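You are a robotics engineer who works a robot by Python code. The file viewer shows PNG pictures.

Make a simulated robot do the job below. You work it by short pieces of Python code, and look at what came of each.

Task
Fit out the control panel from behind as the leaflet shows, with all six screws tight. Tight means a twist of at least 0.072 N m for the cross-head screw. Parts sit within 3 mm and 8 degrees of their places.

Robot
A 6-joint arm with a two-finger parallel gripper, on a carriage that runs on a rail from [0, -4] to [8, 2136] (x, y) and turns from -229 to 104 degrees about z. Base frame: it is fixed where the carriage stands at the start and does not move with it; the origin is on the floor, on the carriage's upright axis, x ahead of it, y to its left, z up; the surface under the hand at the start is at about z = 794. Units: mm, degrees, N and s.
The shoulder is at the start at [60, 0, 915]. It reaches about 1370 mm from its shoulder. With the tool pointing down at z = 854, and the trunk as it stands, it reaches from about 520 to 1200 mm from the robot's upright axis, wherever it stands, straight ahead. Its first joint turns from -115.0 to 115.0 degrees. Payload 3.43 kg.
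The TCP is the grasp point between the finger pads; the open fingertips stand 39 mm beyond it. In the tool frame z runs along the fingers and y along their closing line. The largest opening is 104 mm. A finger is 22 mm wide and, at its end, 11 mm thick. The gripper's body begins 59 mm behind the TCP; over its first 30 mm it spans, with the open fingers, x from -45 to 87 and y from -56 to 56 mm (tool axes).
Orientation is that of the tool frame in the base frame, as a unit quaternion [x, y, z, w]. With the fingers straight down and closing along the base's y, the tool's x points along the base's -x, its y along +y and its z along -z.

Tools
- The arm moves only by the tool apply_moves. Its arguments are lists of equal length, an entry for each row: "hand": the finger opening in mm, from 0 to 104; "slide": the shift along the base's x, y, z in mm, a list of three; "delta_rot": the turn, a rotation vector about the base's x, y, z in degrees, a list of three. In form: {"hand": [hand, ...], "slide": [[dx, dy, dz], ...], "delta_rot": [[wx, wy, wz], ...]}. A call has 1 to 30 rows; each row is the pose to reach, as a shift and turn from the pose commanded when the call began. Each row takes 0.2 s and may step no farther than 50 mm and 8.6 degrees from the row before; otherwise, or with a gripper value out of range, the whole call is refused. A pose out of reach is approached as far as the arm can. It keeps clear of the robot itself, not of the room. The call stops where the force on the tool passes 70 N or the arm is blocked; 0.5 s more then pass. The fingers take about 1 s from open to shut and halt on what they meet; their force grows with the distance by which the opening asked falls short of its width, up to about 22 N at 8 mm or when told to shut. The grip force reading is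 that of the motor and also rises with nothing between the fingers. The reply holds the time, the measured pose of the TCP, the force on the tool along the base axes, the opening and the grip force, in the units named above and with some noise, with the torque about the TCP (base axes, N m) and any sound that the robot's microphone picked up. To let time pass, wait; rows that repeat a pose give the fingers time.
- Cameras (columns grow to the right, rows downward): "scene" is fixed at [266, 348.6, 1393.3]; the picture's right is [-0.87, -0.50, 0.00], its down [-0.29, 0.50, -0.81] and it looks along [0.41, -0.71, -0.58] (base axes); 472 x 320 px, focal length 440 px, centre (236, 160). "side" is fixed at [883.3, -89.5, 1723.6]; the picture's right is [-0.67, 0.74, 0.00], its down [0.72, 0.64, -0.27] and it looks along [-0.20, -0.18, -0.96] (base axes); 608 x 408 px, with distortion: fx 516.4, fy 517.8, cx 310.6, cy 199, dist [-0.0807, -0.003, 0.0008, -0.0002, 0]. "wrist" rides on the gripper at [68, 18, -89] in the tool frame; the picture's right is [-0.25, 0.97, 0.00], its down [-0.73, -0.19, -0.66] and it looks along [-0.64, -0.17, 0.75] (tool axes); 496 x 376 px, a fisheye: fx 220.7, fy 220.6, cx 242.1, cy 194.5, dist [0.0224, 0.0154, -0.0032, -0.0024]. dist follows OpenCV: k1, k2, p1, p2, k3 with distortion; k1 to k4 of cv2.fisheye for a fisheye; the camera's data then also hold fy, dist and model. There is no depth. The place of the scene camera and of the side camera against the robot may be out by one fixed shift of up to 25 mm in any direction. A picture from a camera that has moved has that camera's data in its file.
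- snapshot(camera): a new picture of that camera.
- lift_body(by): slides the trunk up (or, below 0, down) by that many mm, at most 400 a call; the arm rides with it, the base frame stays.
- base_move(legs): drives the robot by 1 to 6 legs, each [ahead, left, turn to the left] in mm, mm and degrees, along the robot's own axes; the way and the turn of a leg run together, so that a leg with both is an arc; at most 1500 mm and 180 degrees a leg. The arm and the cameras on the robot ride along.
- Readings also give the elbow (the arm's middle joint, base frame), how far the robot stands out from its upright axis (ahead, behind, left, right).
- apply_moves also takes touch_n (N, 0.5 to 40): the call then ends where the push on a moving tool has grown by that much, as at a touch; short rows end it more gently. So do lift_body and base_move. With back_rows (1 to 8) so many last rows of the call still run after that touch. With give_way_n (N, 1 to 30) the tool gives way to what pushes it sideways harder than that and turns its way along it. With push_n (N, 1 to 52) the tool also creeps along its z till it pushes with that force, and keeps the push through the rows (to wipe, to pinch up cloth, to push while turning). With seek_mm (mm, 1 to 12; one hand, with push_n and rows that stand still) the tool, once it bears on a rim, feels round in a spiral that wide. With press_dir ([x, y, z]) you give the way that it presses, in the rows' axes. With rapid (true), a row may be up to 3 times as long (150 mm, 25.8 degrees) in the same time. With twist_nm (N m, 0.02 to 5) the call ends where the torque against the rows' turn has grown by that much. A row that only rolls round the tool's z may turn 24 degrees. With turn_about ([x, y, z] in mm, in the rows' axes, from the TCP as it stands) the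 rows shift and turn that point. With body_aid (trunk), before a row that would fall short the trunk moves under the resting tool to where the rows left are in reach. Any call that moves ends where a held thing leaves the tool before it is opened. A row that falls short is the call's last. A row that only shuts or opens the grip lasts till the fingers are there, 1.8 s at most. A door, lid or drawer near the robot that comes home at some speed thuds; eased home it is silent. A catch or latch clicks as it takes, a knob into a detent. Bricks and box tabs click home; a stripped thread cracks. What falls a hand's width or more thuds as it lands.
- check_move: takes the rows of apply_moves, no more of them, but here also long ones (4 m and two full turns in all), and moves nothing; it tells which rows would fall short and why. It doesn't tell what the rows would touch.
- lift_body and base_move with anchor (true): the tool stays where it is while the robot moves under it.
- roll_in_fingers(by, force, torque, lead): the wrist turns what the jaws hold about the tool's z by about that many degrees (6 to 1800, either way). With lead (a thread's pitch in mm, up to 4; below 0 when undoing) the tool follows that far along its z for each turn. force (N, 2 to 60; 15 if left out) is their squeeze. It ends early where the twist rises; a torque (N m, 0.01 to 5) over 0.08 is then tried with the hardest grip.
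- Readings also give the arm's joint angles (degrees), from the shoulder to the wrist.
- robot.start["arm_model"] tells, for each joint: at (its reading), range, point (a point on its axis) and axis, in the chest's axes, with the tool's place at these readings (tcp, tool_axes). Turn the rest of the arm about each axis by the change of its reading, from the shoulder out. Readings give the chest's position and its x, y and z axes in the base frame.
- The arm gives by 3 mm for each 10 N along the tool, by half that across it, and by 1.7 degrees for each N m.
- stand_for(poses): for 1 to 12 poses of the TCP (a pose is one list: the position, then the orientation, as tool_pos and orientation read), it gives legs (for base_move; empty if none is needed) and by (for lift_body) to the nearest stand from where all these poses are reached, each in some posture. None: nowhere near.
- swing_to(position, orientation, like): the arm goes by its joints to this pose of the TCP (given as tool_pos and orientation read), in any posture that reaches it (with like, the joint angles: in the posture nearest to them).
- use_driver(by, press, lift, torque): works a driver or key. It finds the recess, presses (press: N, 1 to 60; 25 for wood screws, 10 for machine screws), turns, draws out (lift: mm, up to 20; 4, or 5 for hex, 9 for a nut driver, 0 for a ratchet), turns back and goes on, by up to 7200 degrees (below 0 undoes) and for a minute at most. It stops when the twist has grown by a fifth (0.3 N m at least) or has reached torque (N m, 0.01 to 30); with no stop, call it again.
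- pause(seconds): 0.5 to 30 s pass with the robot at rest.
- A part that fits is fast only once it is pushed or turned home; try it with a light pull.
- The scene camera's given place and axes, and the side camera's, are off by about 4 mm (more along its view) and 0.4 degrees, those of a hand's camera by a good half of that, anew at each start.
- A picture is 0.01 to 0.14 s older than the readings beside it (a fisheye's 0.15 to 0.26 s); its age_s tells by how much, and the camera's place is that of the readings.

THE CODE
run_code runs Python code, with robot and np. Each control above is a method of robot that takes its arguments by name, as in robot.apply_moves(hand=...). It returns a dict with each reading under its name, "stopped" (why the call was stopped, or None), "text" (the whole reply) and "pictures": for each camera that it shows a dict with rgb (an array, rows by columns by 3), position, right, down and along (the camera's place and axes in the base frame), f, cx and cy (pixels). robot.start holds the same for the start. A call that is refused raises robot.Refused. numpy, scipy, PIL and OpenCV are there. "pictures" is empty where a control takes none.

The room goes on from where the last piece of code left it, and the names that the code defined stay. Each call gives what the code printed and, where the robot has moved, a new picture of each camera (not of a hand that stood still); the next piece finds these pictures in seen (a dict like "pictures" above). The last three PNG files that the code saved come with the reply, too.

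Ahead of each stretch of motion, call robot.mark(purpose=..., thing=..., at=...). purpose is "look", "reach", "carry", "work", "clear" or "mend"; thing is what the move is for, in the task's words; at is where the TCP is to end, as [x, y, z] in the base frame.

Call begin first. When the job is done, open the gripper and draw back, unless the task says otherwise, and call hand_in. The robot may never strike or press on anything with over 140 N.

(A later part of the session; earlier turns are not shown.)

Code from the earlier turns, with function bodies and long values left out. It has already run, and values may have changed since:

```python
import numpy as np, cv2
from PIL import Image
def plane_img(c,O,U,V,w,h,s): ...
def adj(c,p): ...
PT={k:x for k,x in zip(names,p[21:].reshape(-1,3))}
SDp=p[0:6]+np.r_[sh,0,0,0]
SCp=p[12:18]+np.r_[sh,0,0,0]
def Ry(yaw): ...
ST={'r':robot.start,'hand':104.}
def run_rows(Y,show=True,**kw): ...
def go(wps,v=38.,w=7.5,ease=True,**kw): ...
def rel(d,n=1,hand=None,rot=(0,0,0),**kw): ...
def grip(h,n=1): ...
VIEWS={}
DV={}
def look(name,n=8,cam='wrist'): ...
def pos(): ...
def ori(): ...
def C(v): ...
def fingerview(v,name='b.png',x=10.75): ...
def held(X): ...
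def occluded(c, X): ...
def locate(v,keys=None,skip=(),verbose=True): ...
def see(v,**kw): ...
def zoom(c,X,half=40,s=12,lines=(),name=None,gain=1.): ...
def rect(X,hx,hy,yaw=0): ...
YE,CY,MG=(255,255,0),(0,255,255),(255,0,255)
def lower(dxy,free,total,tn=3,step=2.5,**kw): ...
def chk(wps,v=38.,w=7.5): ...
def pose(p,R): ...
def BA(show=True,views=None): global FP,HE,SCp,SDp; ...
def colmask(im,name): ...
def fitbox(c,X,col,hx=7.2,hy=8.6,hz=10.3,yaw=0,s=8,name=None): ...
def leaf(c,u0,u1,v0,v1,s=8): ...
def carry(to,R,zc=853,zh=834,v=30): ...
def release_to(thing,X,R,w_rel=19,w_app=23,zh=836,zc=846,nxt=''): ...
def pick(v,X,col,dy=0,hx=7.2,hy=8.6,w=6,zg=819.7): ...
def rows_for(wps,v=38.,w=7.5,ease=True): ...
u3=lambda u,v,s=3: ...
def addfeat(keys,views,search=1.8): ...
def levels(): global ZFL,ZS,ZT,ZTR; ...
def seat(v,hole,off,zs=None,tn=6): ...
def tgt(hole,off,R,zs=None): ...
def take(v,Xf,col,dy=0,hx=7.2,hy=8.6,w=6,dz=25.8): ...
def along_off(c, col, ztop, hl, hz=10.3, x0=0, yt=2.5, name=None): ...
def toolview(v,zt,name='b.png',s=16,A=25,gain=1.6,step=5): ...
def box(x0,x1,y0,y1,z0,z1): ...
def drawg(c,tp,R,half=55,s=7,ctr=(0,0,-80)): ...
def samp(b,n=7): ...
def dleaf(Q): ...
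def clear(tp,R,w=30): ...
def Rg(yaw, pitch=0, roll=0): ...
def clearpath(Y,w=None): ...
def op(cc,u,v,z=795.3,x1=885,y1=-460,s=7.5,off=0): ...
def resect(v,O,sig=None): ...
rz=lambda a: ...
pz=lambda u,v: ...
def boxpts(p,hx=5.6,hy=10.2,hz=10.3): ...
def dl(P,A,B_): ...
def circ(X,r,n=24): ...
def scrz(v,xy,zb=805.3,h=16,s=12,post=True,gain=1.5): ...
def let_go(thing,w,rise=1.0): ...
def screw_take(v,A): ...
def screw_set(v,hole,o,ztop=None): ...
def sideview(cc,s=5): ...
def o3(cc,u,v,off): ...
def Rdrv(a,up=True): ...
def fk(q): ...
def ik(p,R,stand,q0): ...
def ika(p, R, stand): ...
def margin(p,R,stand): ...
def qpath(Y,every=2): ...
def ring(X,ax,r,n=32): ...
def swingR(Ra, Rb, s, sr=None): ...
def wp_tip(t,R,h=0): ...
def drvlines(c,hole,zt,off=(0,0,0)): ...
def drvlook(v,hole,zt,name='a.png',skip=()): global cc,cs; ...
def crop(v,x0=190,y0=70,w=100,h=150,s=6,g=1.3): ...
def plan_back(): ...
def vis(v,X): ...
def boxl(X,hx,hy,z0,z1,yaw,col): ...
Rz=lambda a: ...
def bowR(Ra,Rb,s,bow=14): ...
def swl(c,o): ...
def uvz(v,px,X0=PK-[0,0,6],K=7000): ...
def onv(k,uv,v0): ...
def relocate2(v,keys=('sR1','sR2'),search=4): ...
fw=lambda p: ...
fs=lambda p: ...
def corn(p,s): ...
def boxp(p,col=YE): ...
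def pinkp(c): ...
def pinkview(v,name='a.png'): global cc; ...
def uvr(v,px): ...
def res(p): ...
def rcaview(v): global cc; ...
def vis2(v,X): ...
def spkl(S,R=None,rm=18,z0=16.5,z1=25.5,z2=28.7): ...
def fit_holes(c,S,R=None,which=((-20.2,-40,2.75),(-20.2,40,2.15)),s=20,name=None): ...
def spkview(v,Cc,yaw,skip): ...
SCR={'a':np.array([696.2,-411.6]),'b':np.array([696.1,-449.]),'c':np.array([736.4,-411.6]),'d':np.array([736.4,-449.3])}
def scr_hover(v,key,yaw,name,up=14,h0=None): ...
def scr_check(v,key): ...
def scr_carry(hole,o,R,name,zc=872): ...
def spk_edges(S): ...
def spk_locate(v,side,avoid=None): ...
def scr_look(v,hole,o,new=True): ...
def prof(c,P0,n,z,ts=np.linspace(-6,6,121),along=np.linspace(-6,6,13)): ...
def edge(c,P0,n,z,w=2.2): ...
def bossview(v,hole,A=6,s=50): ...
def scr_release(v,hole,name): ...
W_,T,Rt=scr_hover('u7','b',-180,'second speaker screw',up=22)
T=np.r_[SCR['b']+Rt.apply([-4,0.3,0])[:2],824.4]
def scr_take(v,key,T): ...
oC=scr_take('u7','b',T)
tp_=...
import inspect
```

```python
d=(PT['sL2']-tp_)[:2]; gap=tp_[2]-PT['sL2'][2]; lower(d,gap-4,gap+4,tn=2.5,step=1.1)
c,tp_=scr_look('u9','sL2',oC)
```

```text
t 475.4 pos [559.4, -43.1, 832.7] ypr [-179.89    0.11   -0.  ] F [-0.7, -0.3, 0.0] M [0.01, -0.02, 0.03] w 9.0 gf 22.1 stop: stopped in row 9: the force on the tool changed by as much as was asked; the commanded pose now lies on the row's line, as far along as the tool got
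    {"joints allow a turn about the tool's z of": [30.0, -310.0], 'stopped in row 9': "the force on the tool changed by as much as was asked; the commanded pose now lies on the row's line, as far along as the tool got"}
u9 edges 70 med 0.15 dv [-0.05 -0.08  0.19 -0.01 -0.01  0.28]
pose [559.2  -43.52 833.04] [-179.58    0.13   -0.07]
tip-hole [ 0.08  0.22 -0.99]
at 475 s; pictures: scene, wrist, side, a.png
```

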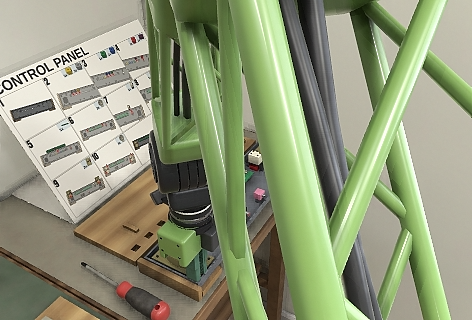

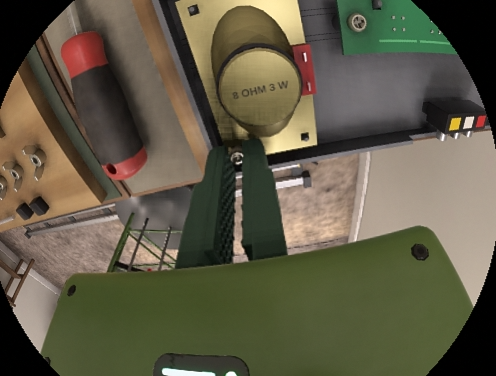

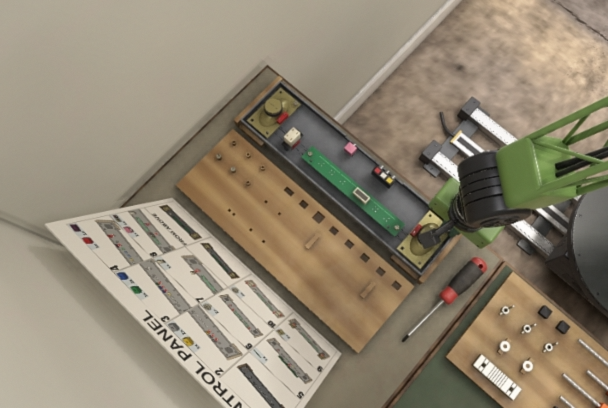

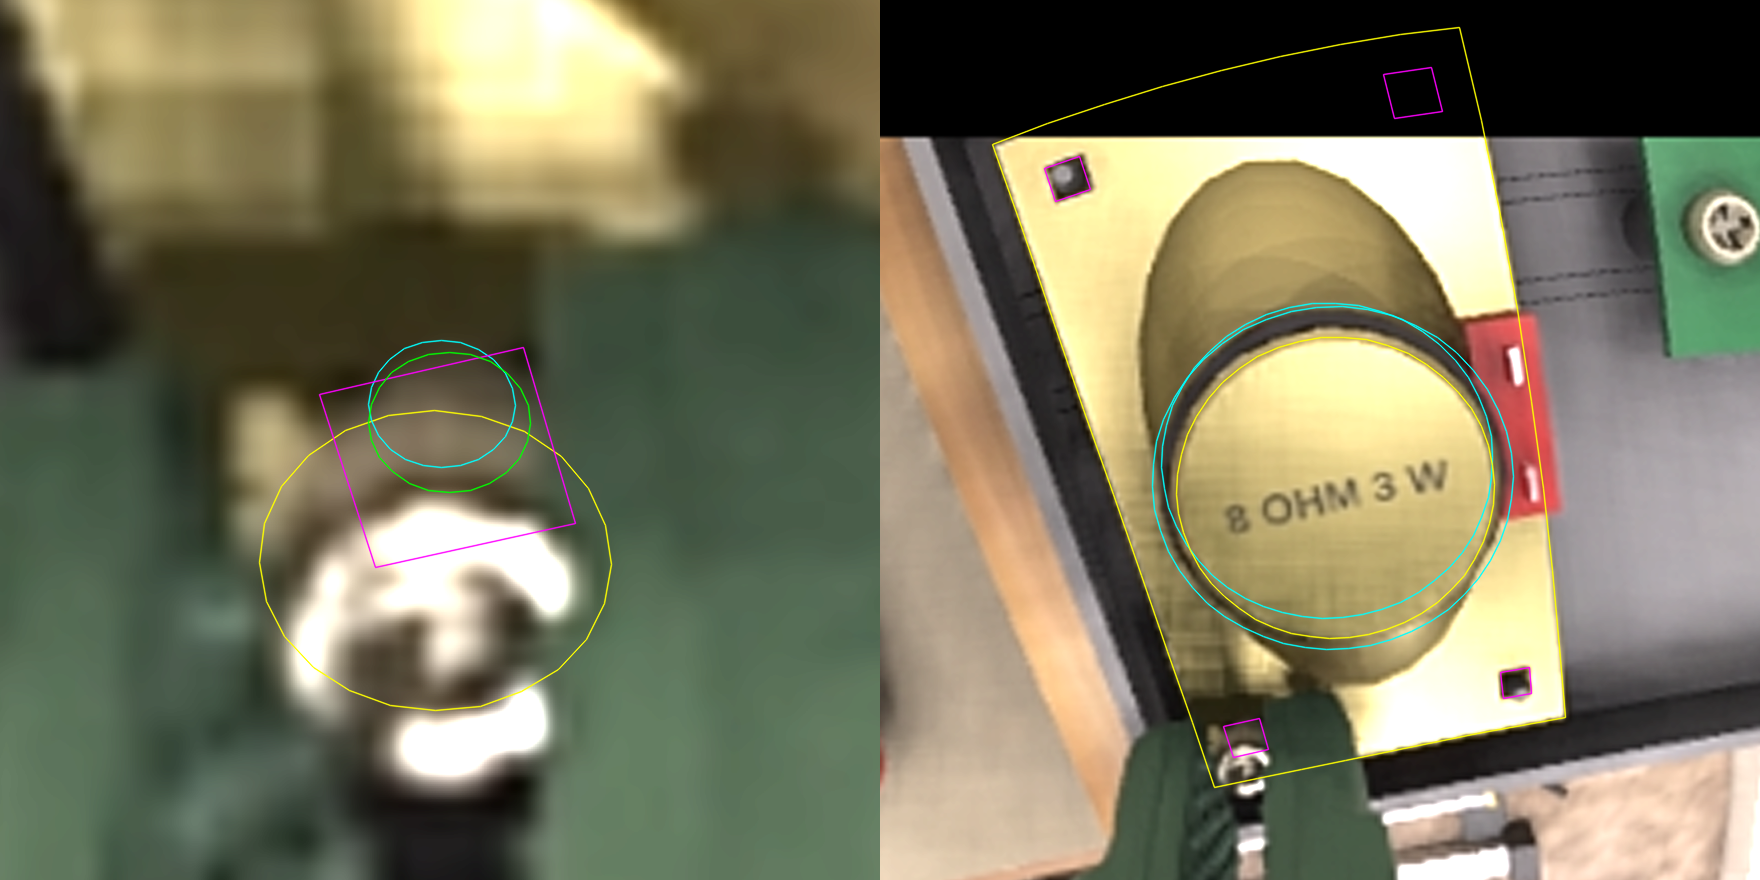

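```python
c=scr_release('u10','sL2','second speaker screw')
```

```text
t 476.4 pos [558.3, -42.0, 837.5] ypr [-179.89    0.11   -0.  ] F [0.1, 0.7, -1.3] M [0.03, -0.01, 0.04] w 13.8 gf 0.2 stop: None
    {"joints allow a turn about the tool's z of": [30.0, -310.0]}
u10 edges 71 med 0.13 dv [ 0.95 -0.38 -2.11 -0.01 -0.02  0.31]
pose [559.03 -43.24 835.5 ] [-179.55    0.16   -0.04]
at 476 s; pictures: scene, wrist, side, a.png
```

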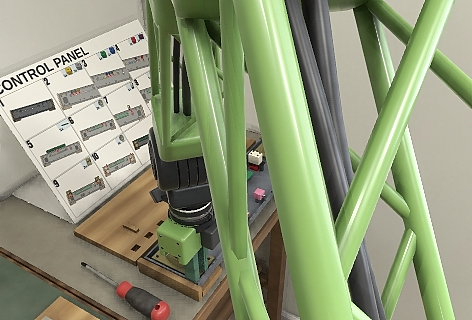

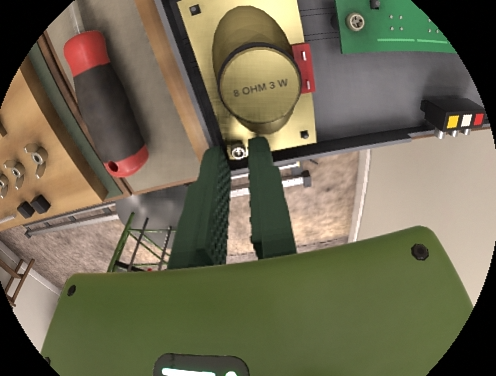

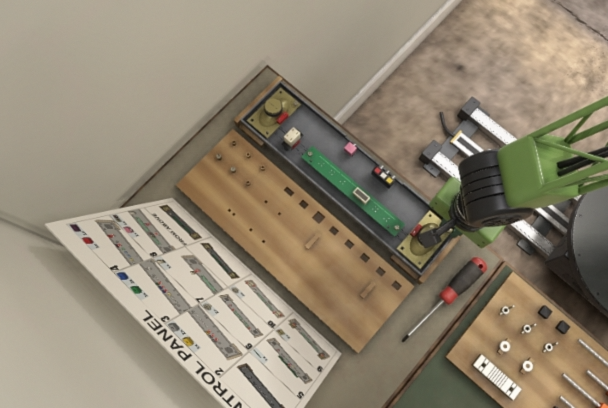

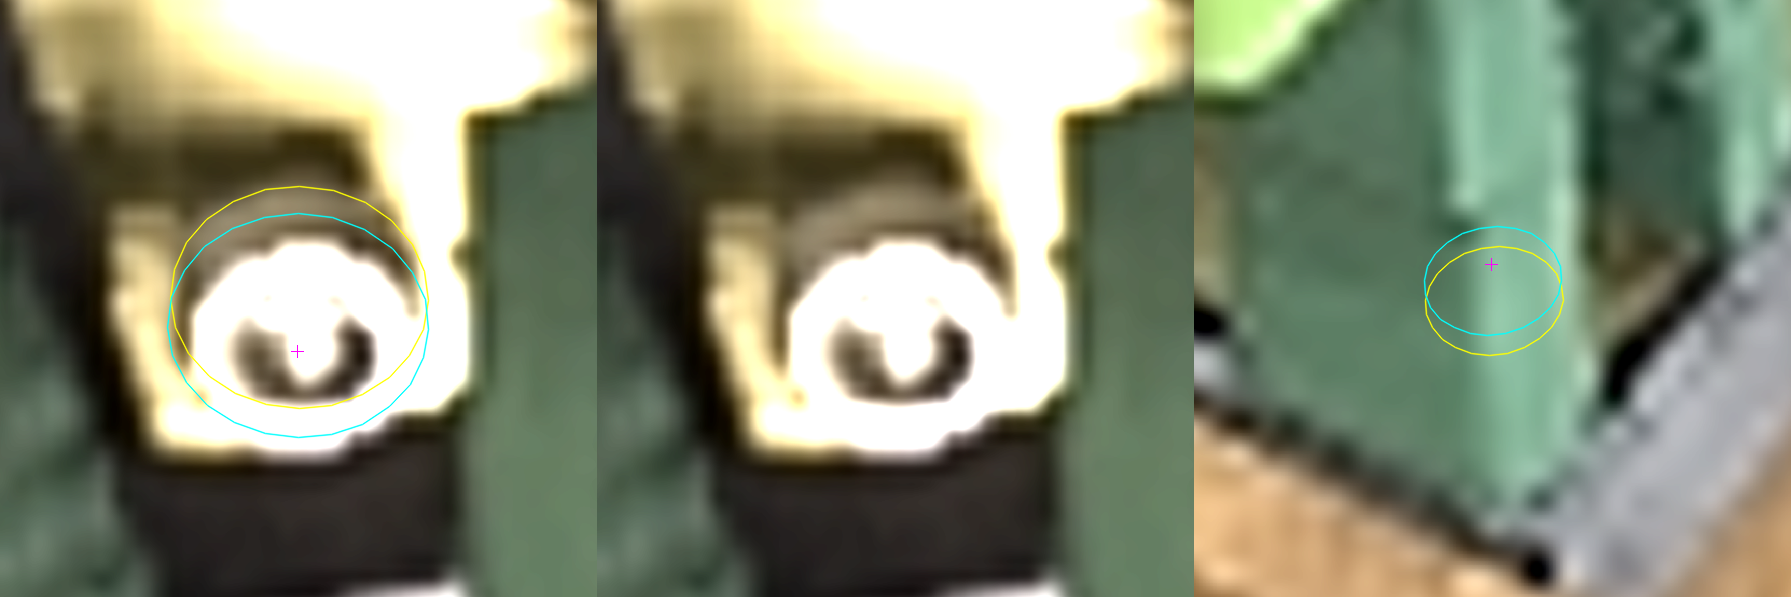

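```python
print(ST['r']['joint angles'])
for ymid in (90,-90):
    W_,T,Rt=scr_hover('u11','d',0,'third speaker screw',up=22)
    pA=pos();E=W_[-1][0]
    sg=np.sign(ymid)
    W2=[W_[0],(np.r_[pA[:2]+(E-pA)[:2]*0.06,878],Ry(sg*170),15),(np.r_[pA[:2]+(E-pA)[:2]*0.5,890],Ry(ymid),15),(np.r_[pA[:2]+(E-pA)[:2]*0.96,866],Ry(sg*4),15)]+W_[3:]
    Y=rows_for(W2,v=30,w=7.8);print(ymid,len(Y))
    try:
        qpath(Y);clearpath(Y)
    except Exception as e: print(e)
```

```text
[0.1, 36.9, 0.0, 115.5, -0.3, 27.6, 136.9]
90 32
min margin [ 17.5  53.1  26.6 163.7  34.9  -7.9] max step [  0.7   3.4   7.2   0.2   3.8 353.4] end [  9.  72.  29.  -0.  79. -52.]
min wall 19.0 leaf 102.3 bodyz 895
-90 31
min margin [ 17.5  53.2  26.6 163.7  34.9  35.3] max step [0.7 3.4 7.3 0.2 3.9 9.1] end [  9.  72.  29.  -0.  79. -52.]
min wall 19.0 leaf 102.3 bodyz 895
at 476 s; pictures: none, as the robot has not moved
```

```python
W_,T,Rt=scr_hover('u11','c',0,'third speaker screw',up=22);T[2]=824.4
pA=pos();E=W_[-1][0]
W2=[W_[0],(np.r_[pA[:2]+(E-pA)[:2]*0.05,878],Ry(-170),15),(np.r_[pA[:2]+(E-pA)[:2]*0.5,890],Ry(-90),15),(np.r_[pA[:2]+(E-pA)[:2]*0.97,864],Ry(-5),15)]+W_[3:]
Y=rows_for(W2,v=30,w=8.2);print(len(Y));qpath(Y);clearpath(Y)
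run_rows(Y)
c,im=scr_check('u11','c')
cc=adj(look('s',8,'scene'),SCp);ims=[]
for h in ('sL2','sR2'):
    q=PT[h]+[0,0,5.4];L=[(circ(q,4.55),YE),(circ(q+[0,0,2],4.55),CY),([q+[0,0,3.6]],MG)]
    ims.append(zoom(cc,q,12,25,L,gain=1.6)[:597,:597])
Image.fromarray(im).save('a.png');Image.fromarray(np.hstack(ims)).save('b.png')
```

```text
31
min margin [ 18.7  53.   32.  163.7  42.9  35.3] max step [0.5 2.2 4.4 0.1 2.6 9. ] end [  8.  66.  42.  -0.  71. -51.]
min wall 56.8 leaf 102.3 bodyz 895
t 482.4 pos [741.9, -409.9, 838.5] ypr [-0.23 -0.11 -0.11] F [-1.1, 0.8, -0.5] M [-0.02, 0.04, -0.04] w 13.8 gf 0.1 stop: None
    {"joints allow a turn about the tool's z of": [220.0, -120.0]}
t 482.7 pos [741.8, -409.9, 838.6] ypr [-0.34 -0.11 -0.11] F [-0.1, 0.3, 0.8] M [0.02, 0.05, -0.01] w 13.8 gf 0.0 stop: None
    {'mean force': [0.43, 0.04, -0.02], "joints allow a turn about the tool's z of": [220.0, -120.0]}
u11 n 8 rms 0.30 dv [-0.23 -0.39 -0.12  0.02  0.    0.12] e1 e2 k6 k7 t1 t2 t3 t4
pose [ 740.9  -410.69  838.36] [-0.19 -0.09 -0.06]
screw in tool [ 4.55 -0.89 33.65]
at 483 s; pictures: scene, wrist, side, a.png, b.png
```

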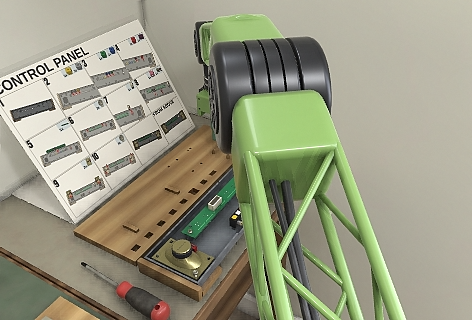

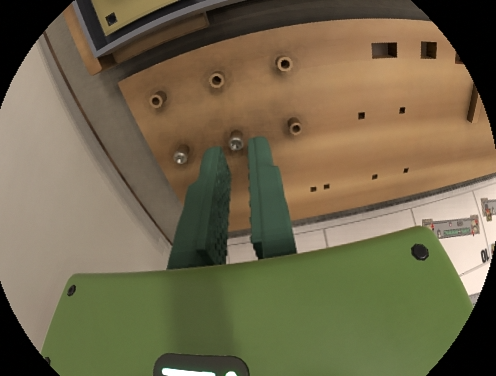

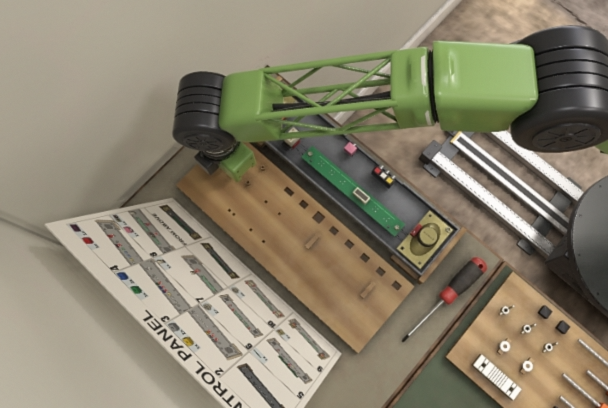

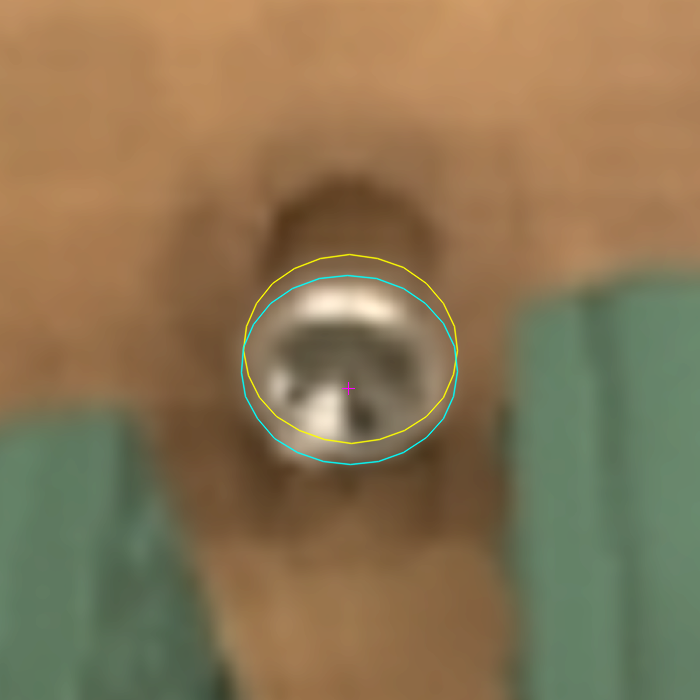

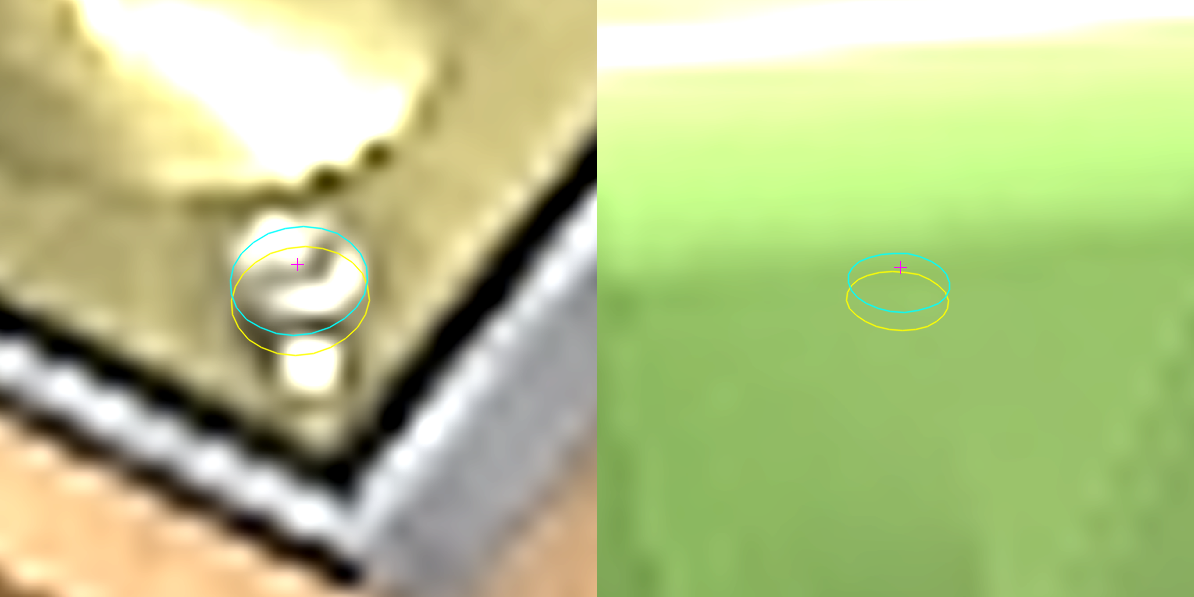

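```python
print(pos(),T)
oC=scr_take('u12','c',T)
```

```text
[ 740.90125473 -410.68645626  838.3597502 ] [ 740.4  -411.25  824.4 ]
t 483.8 pos [739.9, -412.1, 824.1] ypr [-0.34 -0.11 -0.11] F [-0.3, -0.3, 0.5] M [0.02, -0.05, 0.0] w 13.8 gf 0.1 stop: None
    {"joints allow a turn about the tool's z of": [220.0, -120.0]}
u12a n 7 rms 0.27 dv [ 0.67 -0.1   0.6   0.06  0.    0.07] e1 e2 k7 t1 t2 t3 t4
pose [ 740.37 -411.81  824.65] [-0.24 -0.1  -0.06]
t 484.4 pos [739.9, -412.2, 824.0] ypr [-0.34 -0.11 -0.11] F [-0.7, 0.5, -0.4] M [-0.01, -0.02, 0.02] w 9.2 gf 22.3 stop: None
    {'mean force': [0.1, -0.24, -0.03], "joints allow a turn about the tool's z of": [220.0, -120.0]}
u12g n 7 rms 0.26 dv [0.36 0.16 0.02 0.04 0.02 0.08] e1 e2 k7 t1 t2 t3 t4
pose [ 740.05 -411.64  823.98] [-0.23 -0.09 -0.08]
off [ 3.68  0.05 19.27]
at 484 s; pictures: scene, wrist, side, b.png
```

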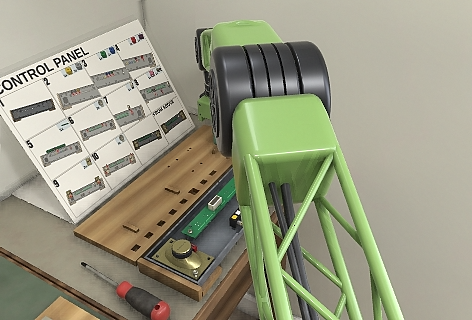

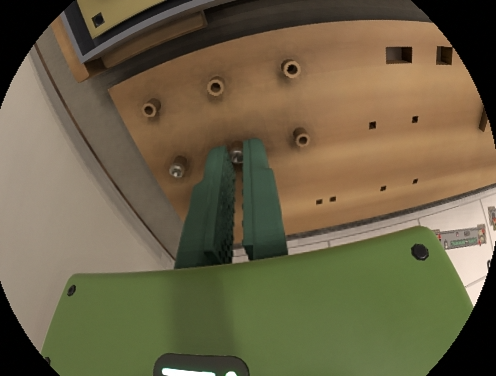

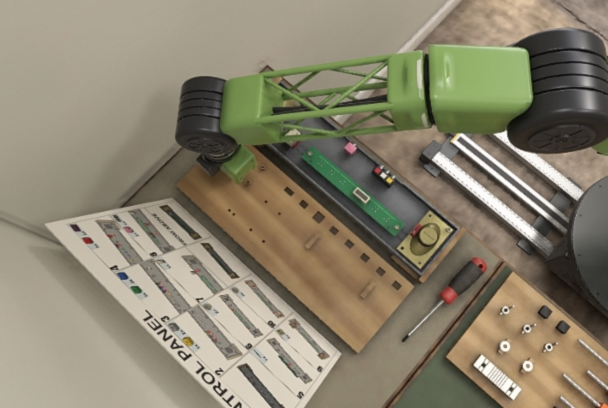

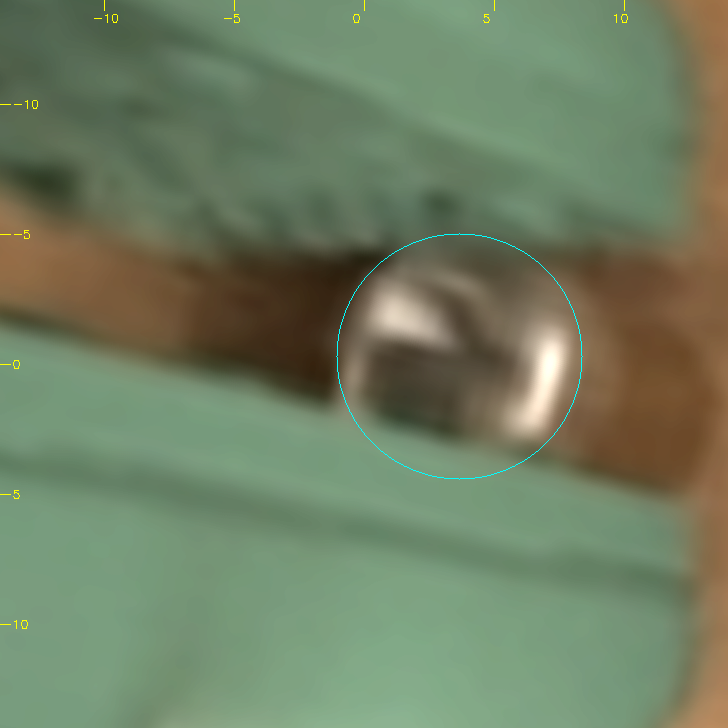

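```python
scr_carry('sR1',oC,Ry(0),'third speaker screw',zc=862)
c,tp_=scr_look('u13','sR1',oC)
Image.fromarray(bossview('u13','sR1')).save('b.png')
q=PT['sR2']+[0,0,5.4];L=[(circ(q,4.55),YE),(circ(q+[0,0,2],4.55),CY),([q+[0,0,3.6]],MG)]
try: Image.fromarray(zoom(c,q,18,25,L,gain=1.8)).save('c.png')
except Exception as e: print(e)
```

```text
min margin [ 13.4  80.2  40.6 164.   42.9 116. ] max step [1.4 1.3 2.  0.  1.3 1.5] end [ 13.  63.  50.   0.  67. -56.]
min wall 15.1 leaf 104.1 bodyz 896
t 486.7 pos [645.7, -452.7, 839.7] ypr [-0.34 -0.11 -0.11] F [-0.1, 0.0, -0.5] M [0.0, -0.01, -0.01] w 9.2 gf 22.4 stop: None
    {"joints allow a turn about the tool's z of": [220.0, -110.0]}
u13 edges 65 med 0.13 dv [-0.34  0.59  0.32  0.02  0.01 -0.05]
pose [ 644.49 -452.38  840.22] [-0.33 -0.14 -0.1 ]
tip-hole [-0.07  0.47  5.89]
at 487 s; pictures: scene, wrist, side, a.png, b.png, c.png
```

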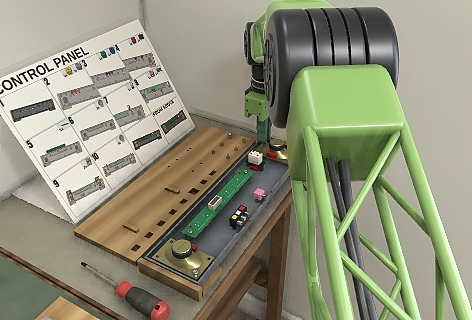

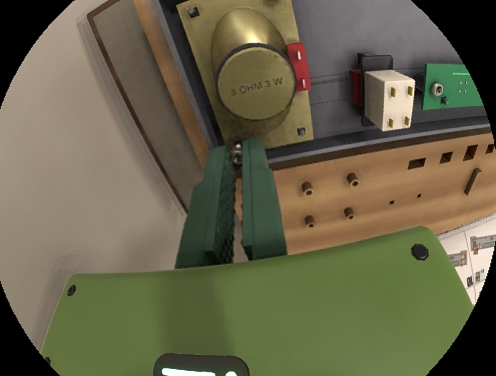

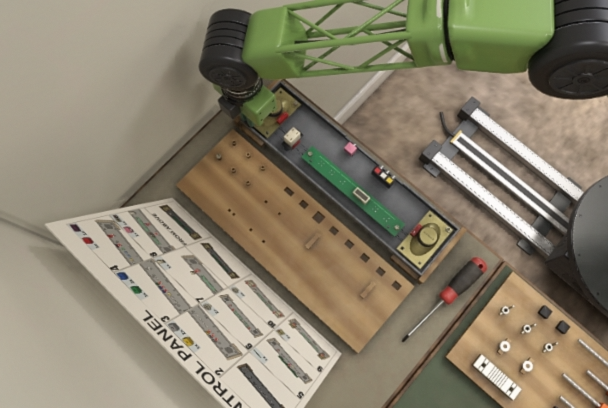

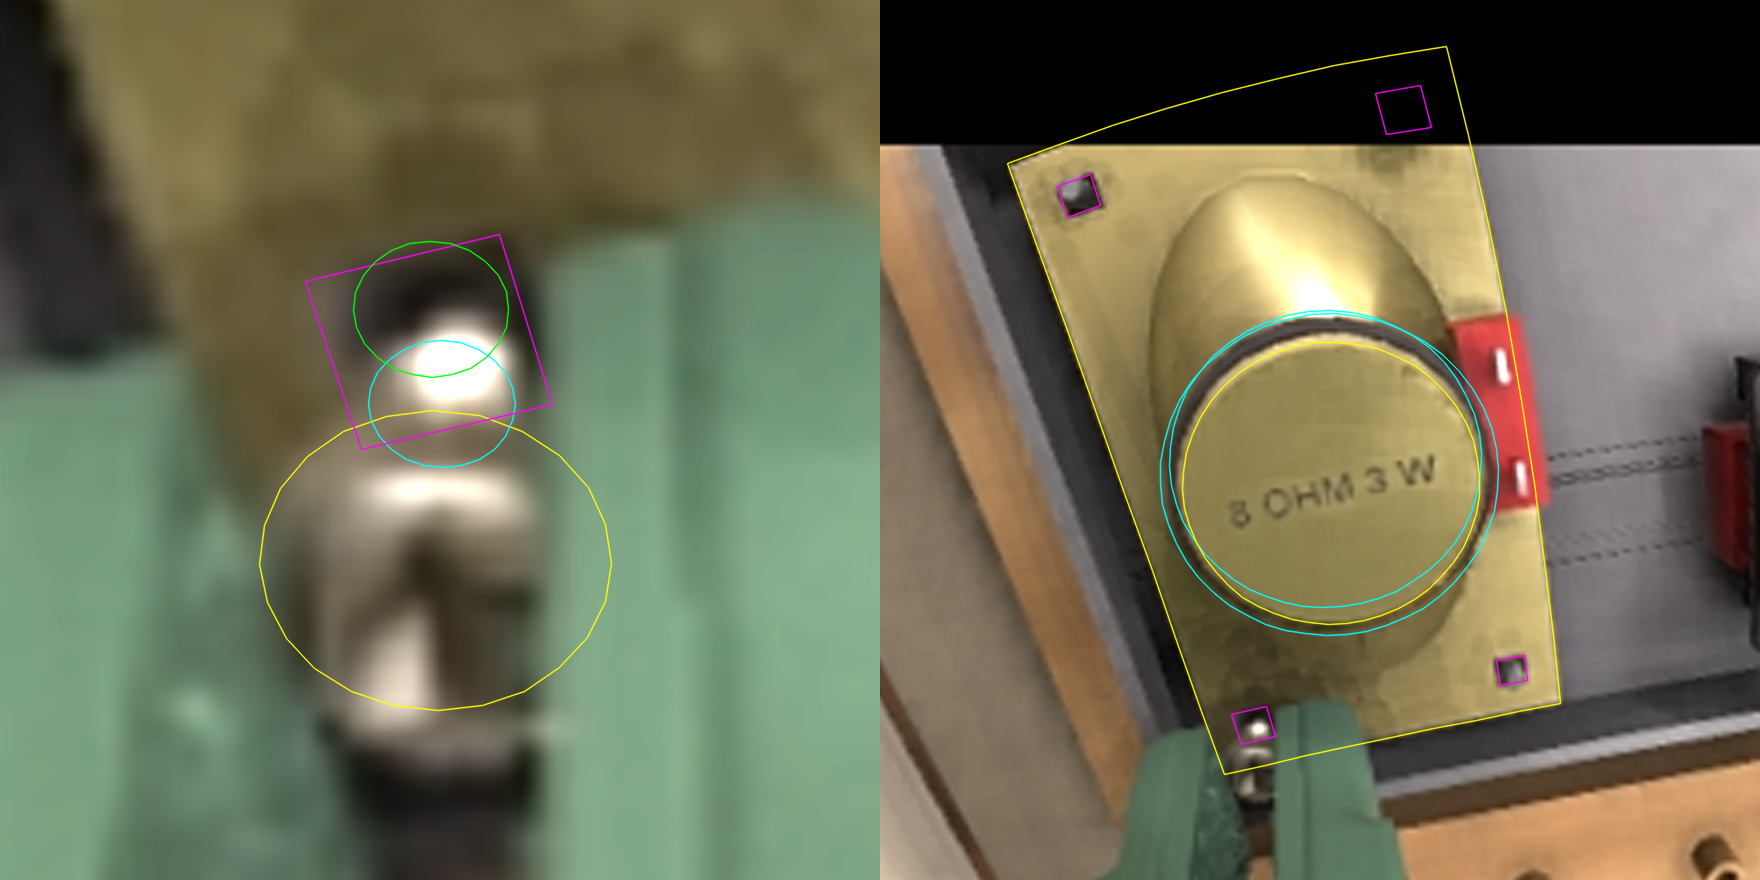

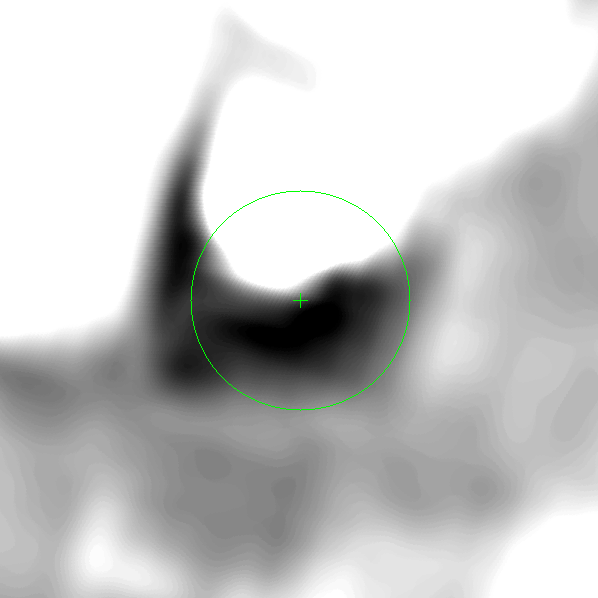

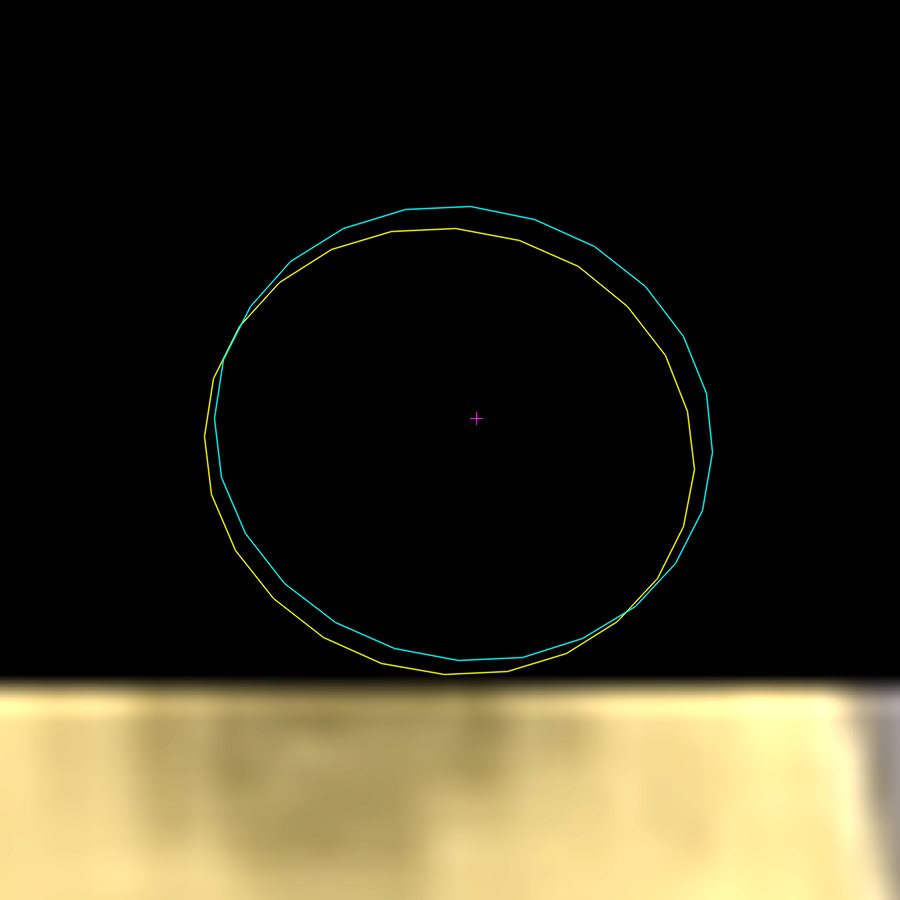

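```python
print([k for k in VIEWS if k.startswith('u')])
def bv(v,hole,A=6,s=50,g=4):
    X=PT[hole];im=plane_img(C(v),[X[0]+A,X[1]+A,X[2]],[0,-1,0],[-1,0,0],2*A,2*A,s).astype(float).mean(2)
    lo=np.percentile(im[150:450,150:450],2);im=np.clip((im-lo)*g,0,255).astype(np.uint8);im=np.repeat(im[...,None],3,2).copy()
    cv2.circle(im,(A*s,A*s),int(2.2*s),(0,255,0),1);cv2.drawMarker(im,(A*s,A*s),(0,255,0),cv2.MARKER_CROSS,14,1);return im[:598,:598]
Image.fromarray(np.hstack([bv('u13','sR1'),bv('u8','sL2')[::-1,::-1],bv('u3','sR2')[::-1,::-1] if 'u3' in DV else bv('u8','sL2')])).save('a.png')
print({k:np.round(C(k)['TP'],1) for k in VIEWS if k.startswith('u') and k in DV})
cc=adj(look('s',8,'scene'),SCp);c=C('u13');Hh=c['TP']+c['TR'].apply(oC)
L=[(circ(Hh,4.55),YE),(circ(tp_,2.0),CY),(rect(PT['hR1'],2.8,2.8),MG)]
Image.fromarray(zoom(cc,tp_,16,25,L,gain=1.8)).save('b.png')
```

```text
['u1', 'u1a', 'u1g', 'u2', 'u3', 'u4', 'u5', 'u6', 'u7', 'u7a', 'u7g', 'u8', 'u9', 'u10', 'u11', 'u12a', 'u12g', 'u13']
{'u1': array([ 692.5, -411.7,  836.6]), 'u1a': array([ 692.2, -412.8,  823.8]), 'u1g': array([ 692. , -412.2,  823.2]), 'u2': array([ 556.4, -413.1,  841.2]), 'u3': array([ 557.4, -412.5,  834.1]), 'u4': array([ 557.8, -413.2,  834.1]), 'u5': array([ 557.3, -413.5,  833.4]), 'u6': array([ 557.1, -414.2,  838.4]), 'u7': array([ 692.1, -448.4,  835.2]), 'u7a': array([ 692.7, -449.9,  824.3]), 'u7g': array([ 692.8, -450.1,  824. ]), 'u8': array([559.4, -44. , 839.6]), 'u9': array([559.2, -43.5, 833. ]), 'u10': array([559. , -43.2, 835.5]), 'u11': array([ 740.9, -410.7,  838.4]), 'u12a': array([ 740.4, -411.8,  824.7]), 'u12g': array([ 740.1, -411.6,  824. ]), 'u13': array([ 644.5, -452.4,  840.2])}
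at 487 s; pictures: a.png, b.png
```

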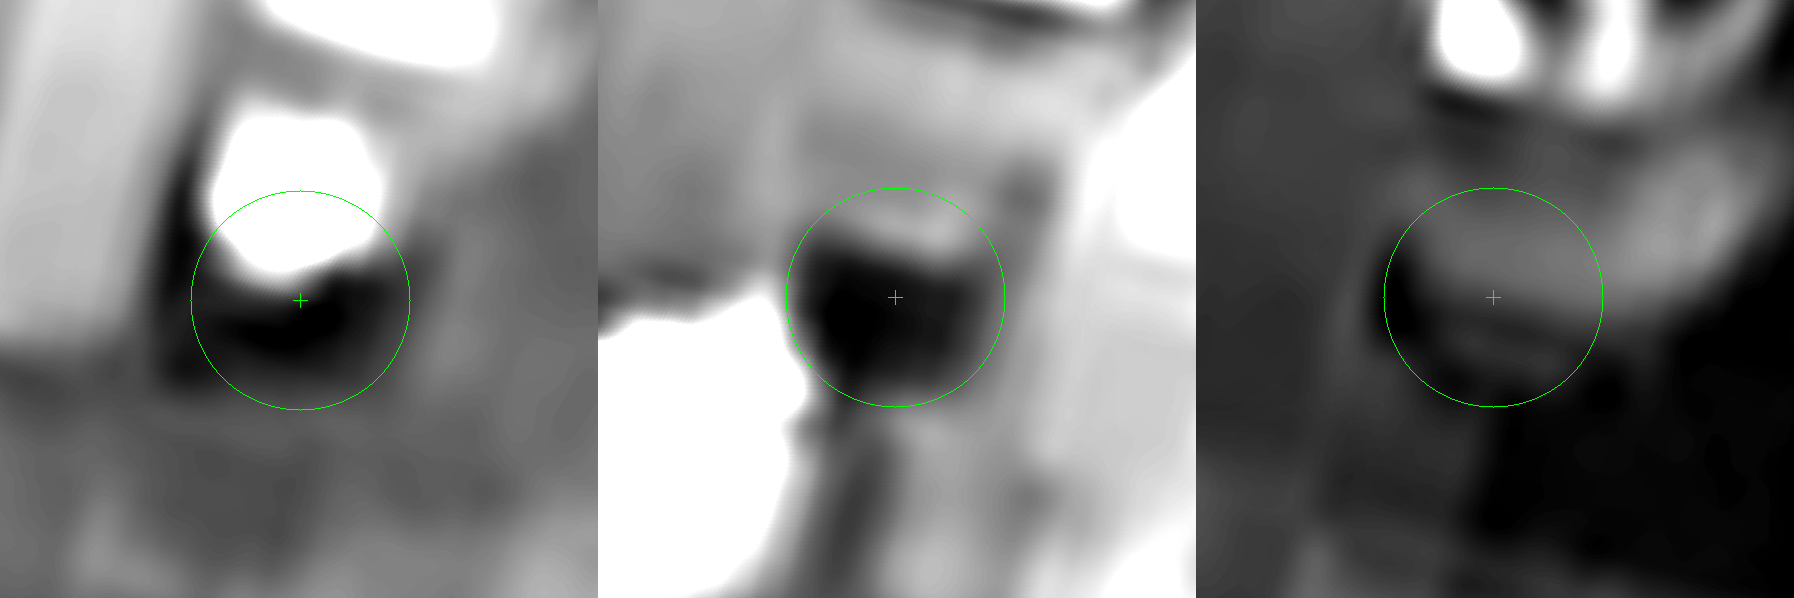

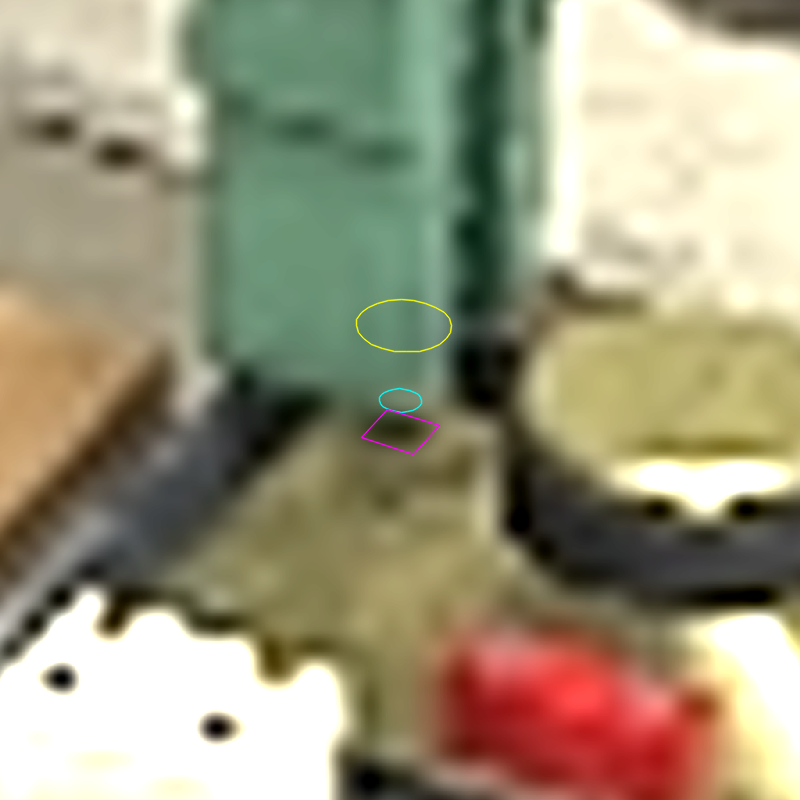

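```python
d=(PT['sR1']-tp_)[:2]+[-0.1,-0.3]; gap=tp_[2]-PT['sR1'][2]; lower(d,gap-4,gap+4,tn=2.5,step=1.1)
c,tp_=scr_look('u14','sR1',oC)
```

```text
t 488.9 pos [645.0, -453.5, 833.0] ypr [-0.34 -0.11 -0.11] F [-0.3, -0.3, 0.0] M [-0.01, -0.02, 0.0] w 9.2 gf 21.9 stop: stopped in row 9: the force on the tool changed by as much as was asked; the commanded pose now lies on the row's line, as far along as the tool got
    {"joints allow a turn about the tool's z of": [220.0, -110.0], 'stopped in row 9': "the force on the tool changed by as much as was asked; the commanded pose now lies on the row's line, as far along as the tool got"}
u14 edges 66 med 0.16 dv [-0.49  0.54  0.54  0.02  0.01 -0.02]
pose [ 644.36 -453.16  833.59] [-0.32 -0.1  -0.1 ]
tip-hole [-0.22 -0.3  -0.74]
at 489 s; pictures: scene, wrist, side, a.png
```

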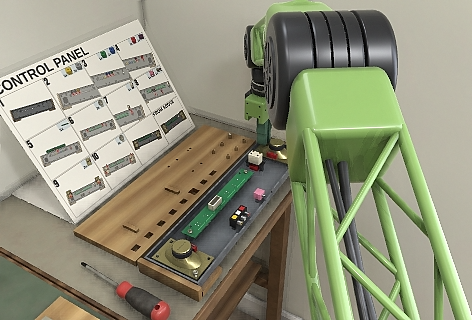

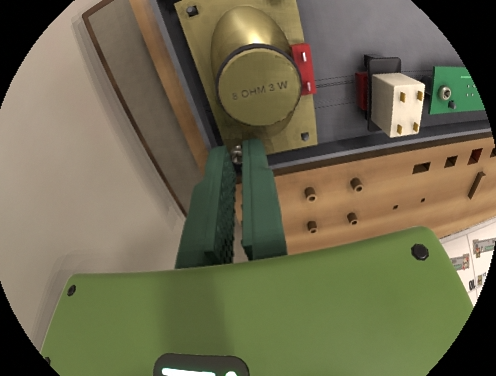

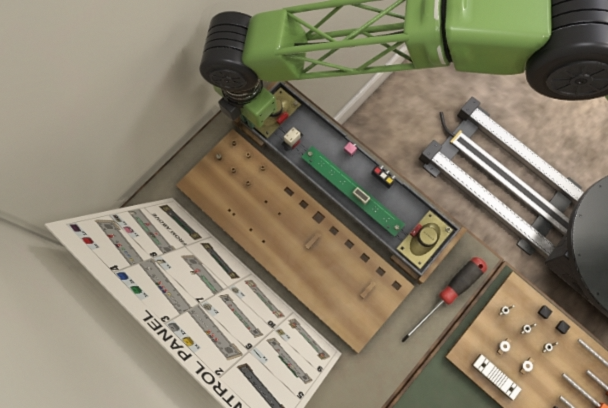

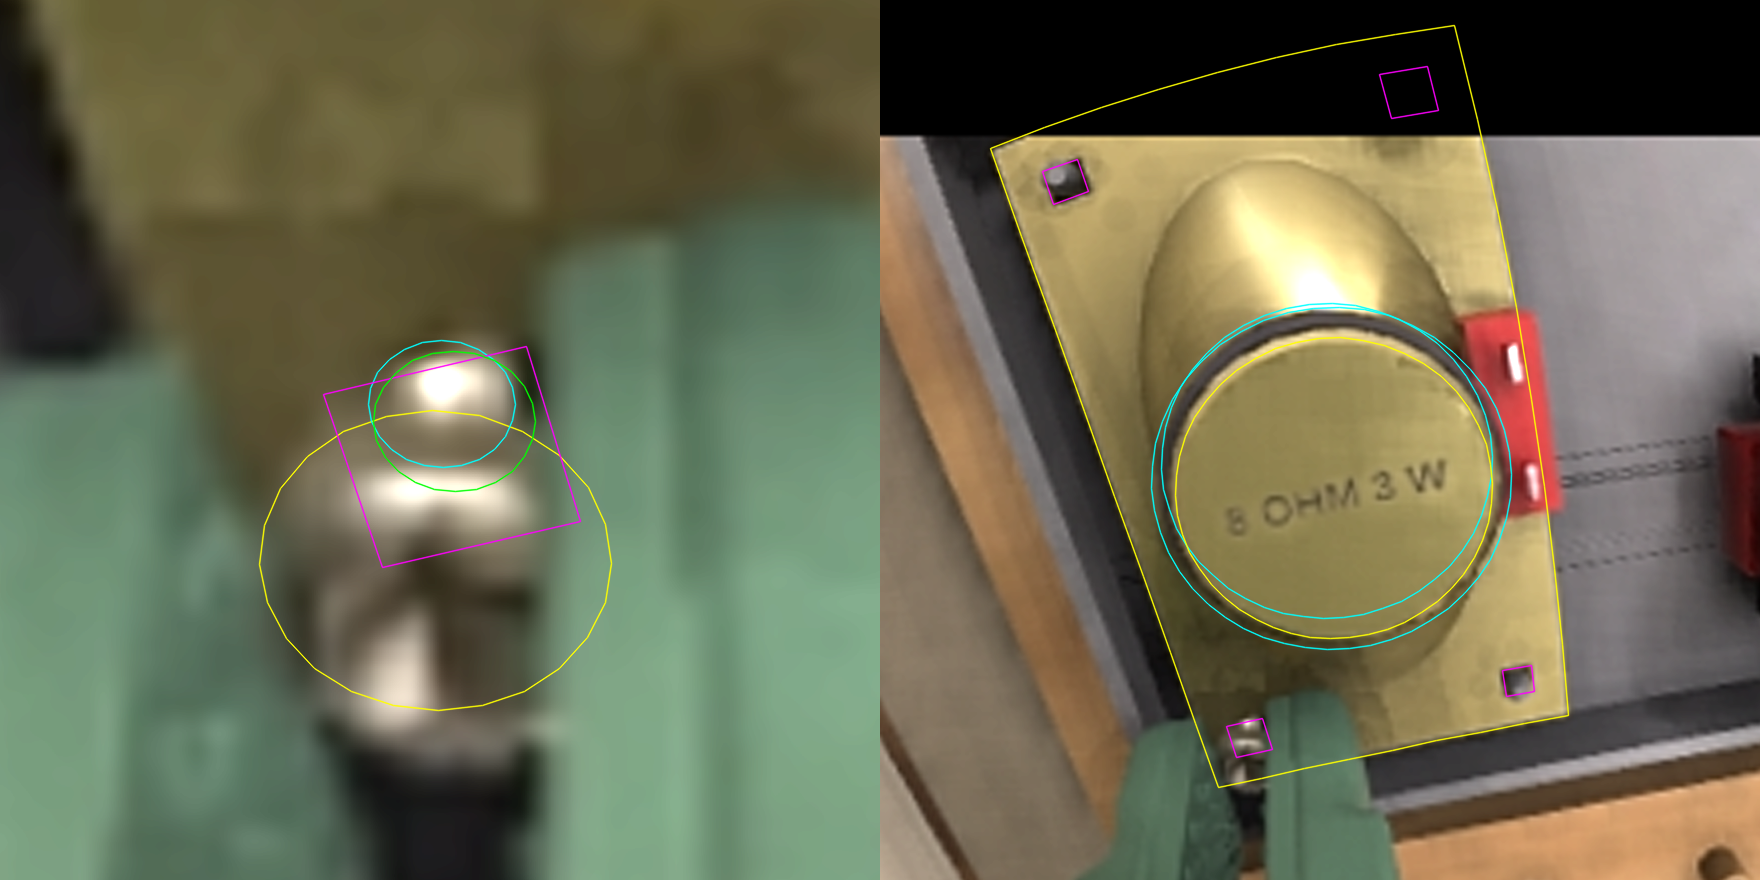

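```python
c=scr_release('u15','sR1','third speaker screw')
```

```text
t 490.0 pos [644.7, -453.0, 836.9] ypr [-0.34 -0.11 -0.11] F [0.3, -0.4, 0.0] M [0.0, -0.03, 0.01] w 13.9 gf 0.2 stop: None
    {"joints allow a turn about the tool's z of": [220.0, -110.0]}
u15 edges 63 med 0.15 dv [-0.68  0.81  0.25  0.02  0.03 -0.05]
pose [ 644.07 -453.03  837.86] [-0.36 -0.08 -0.09]
at 490 s; pictures: scene, wrist, side, a.png
```

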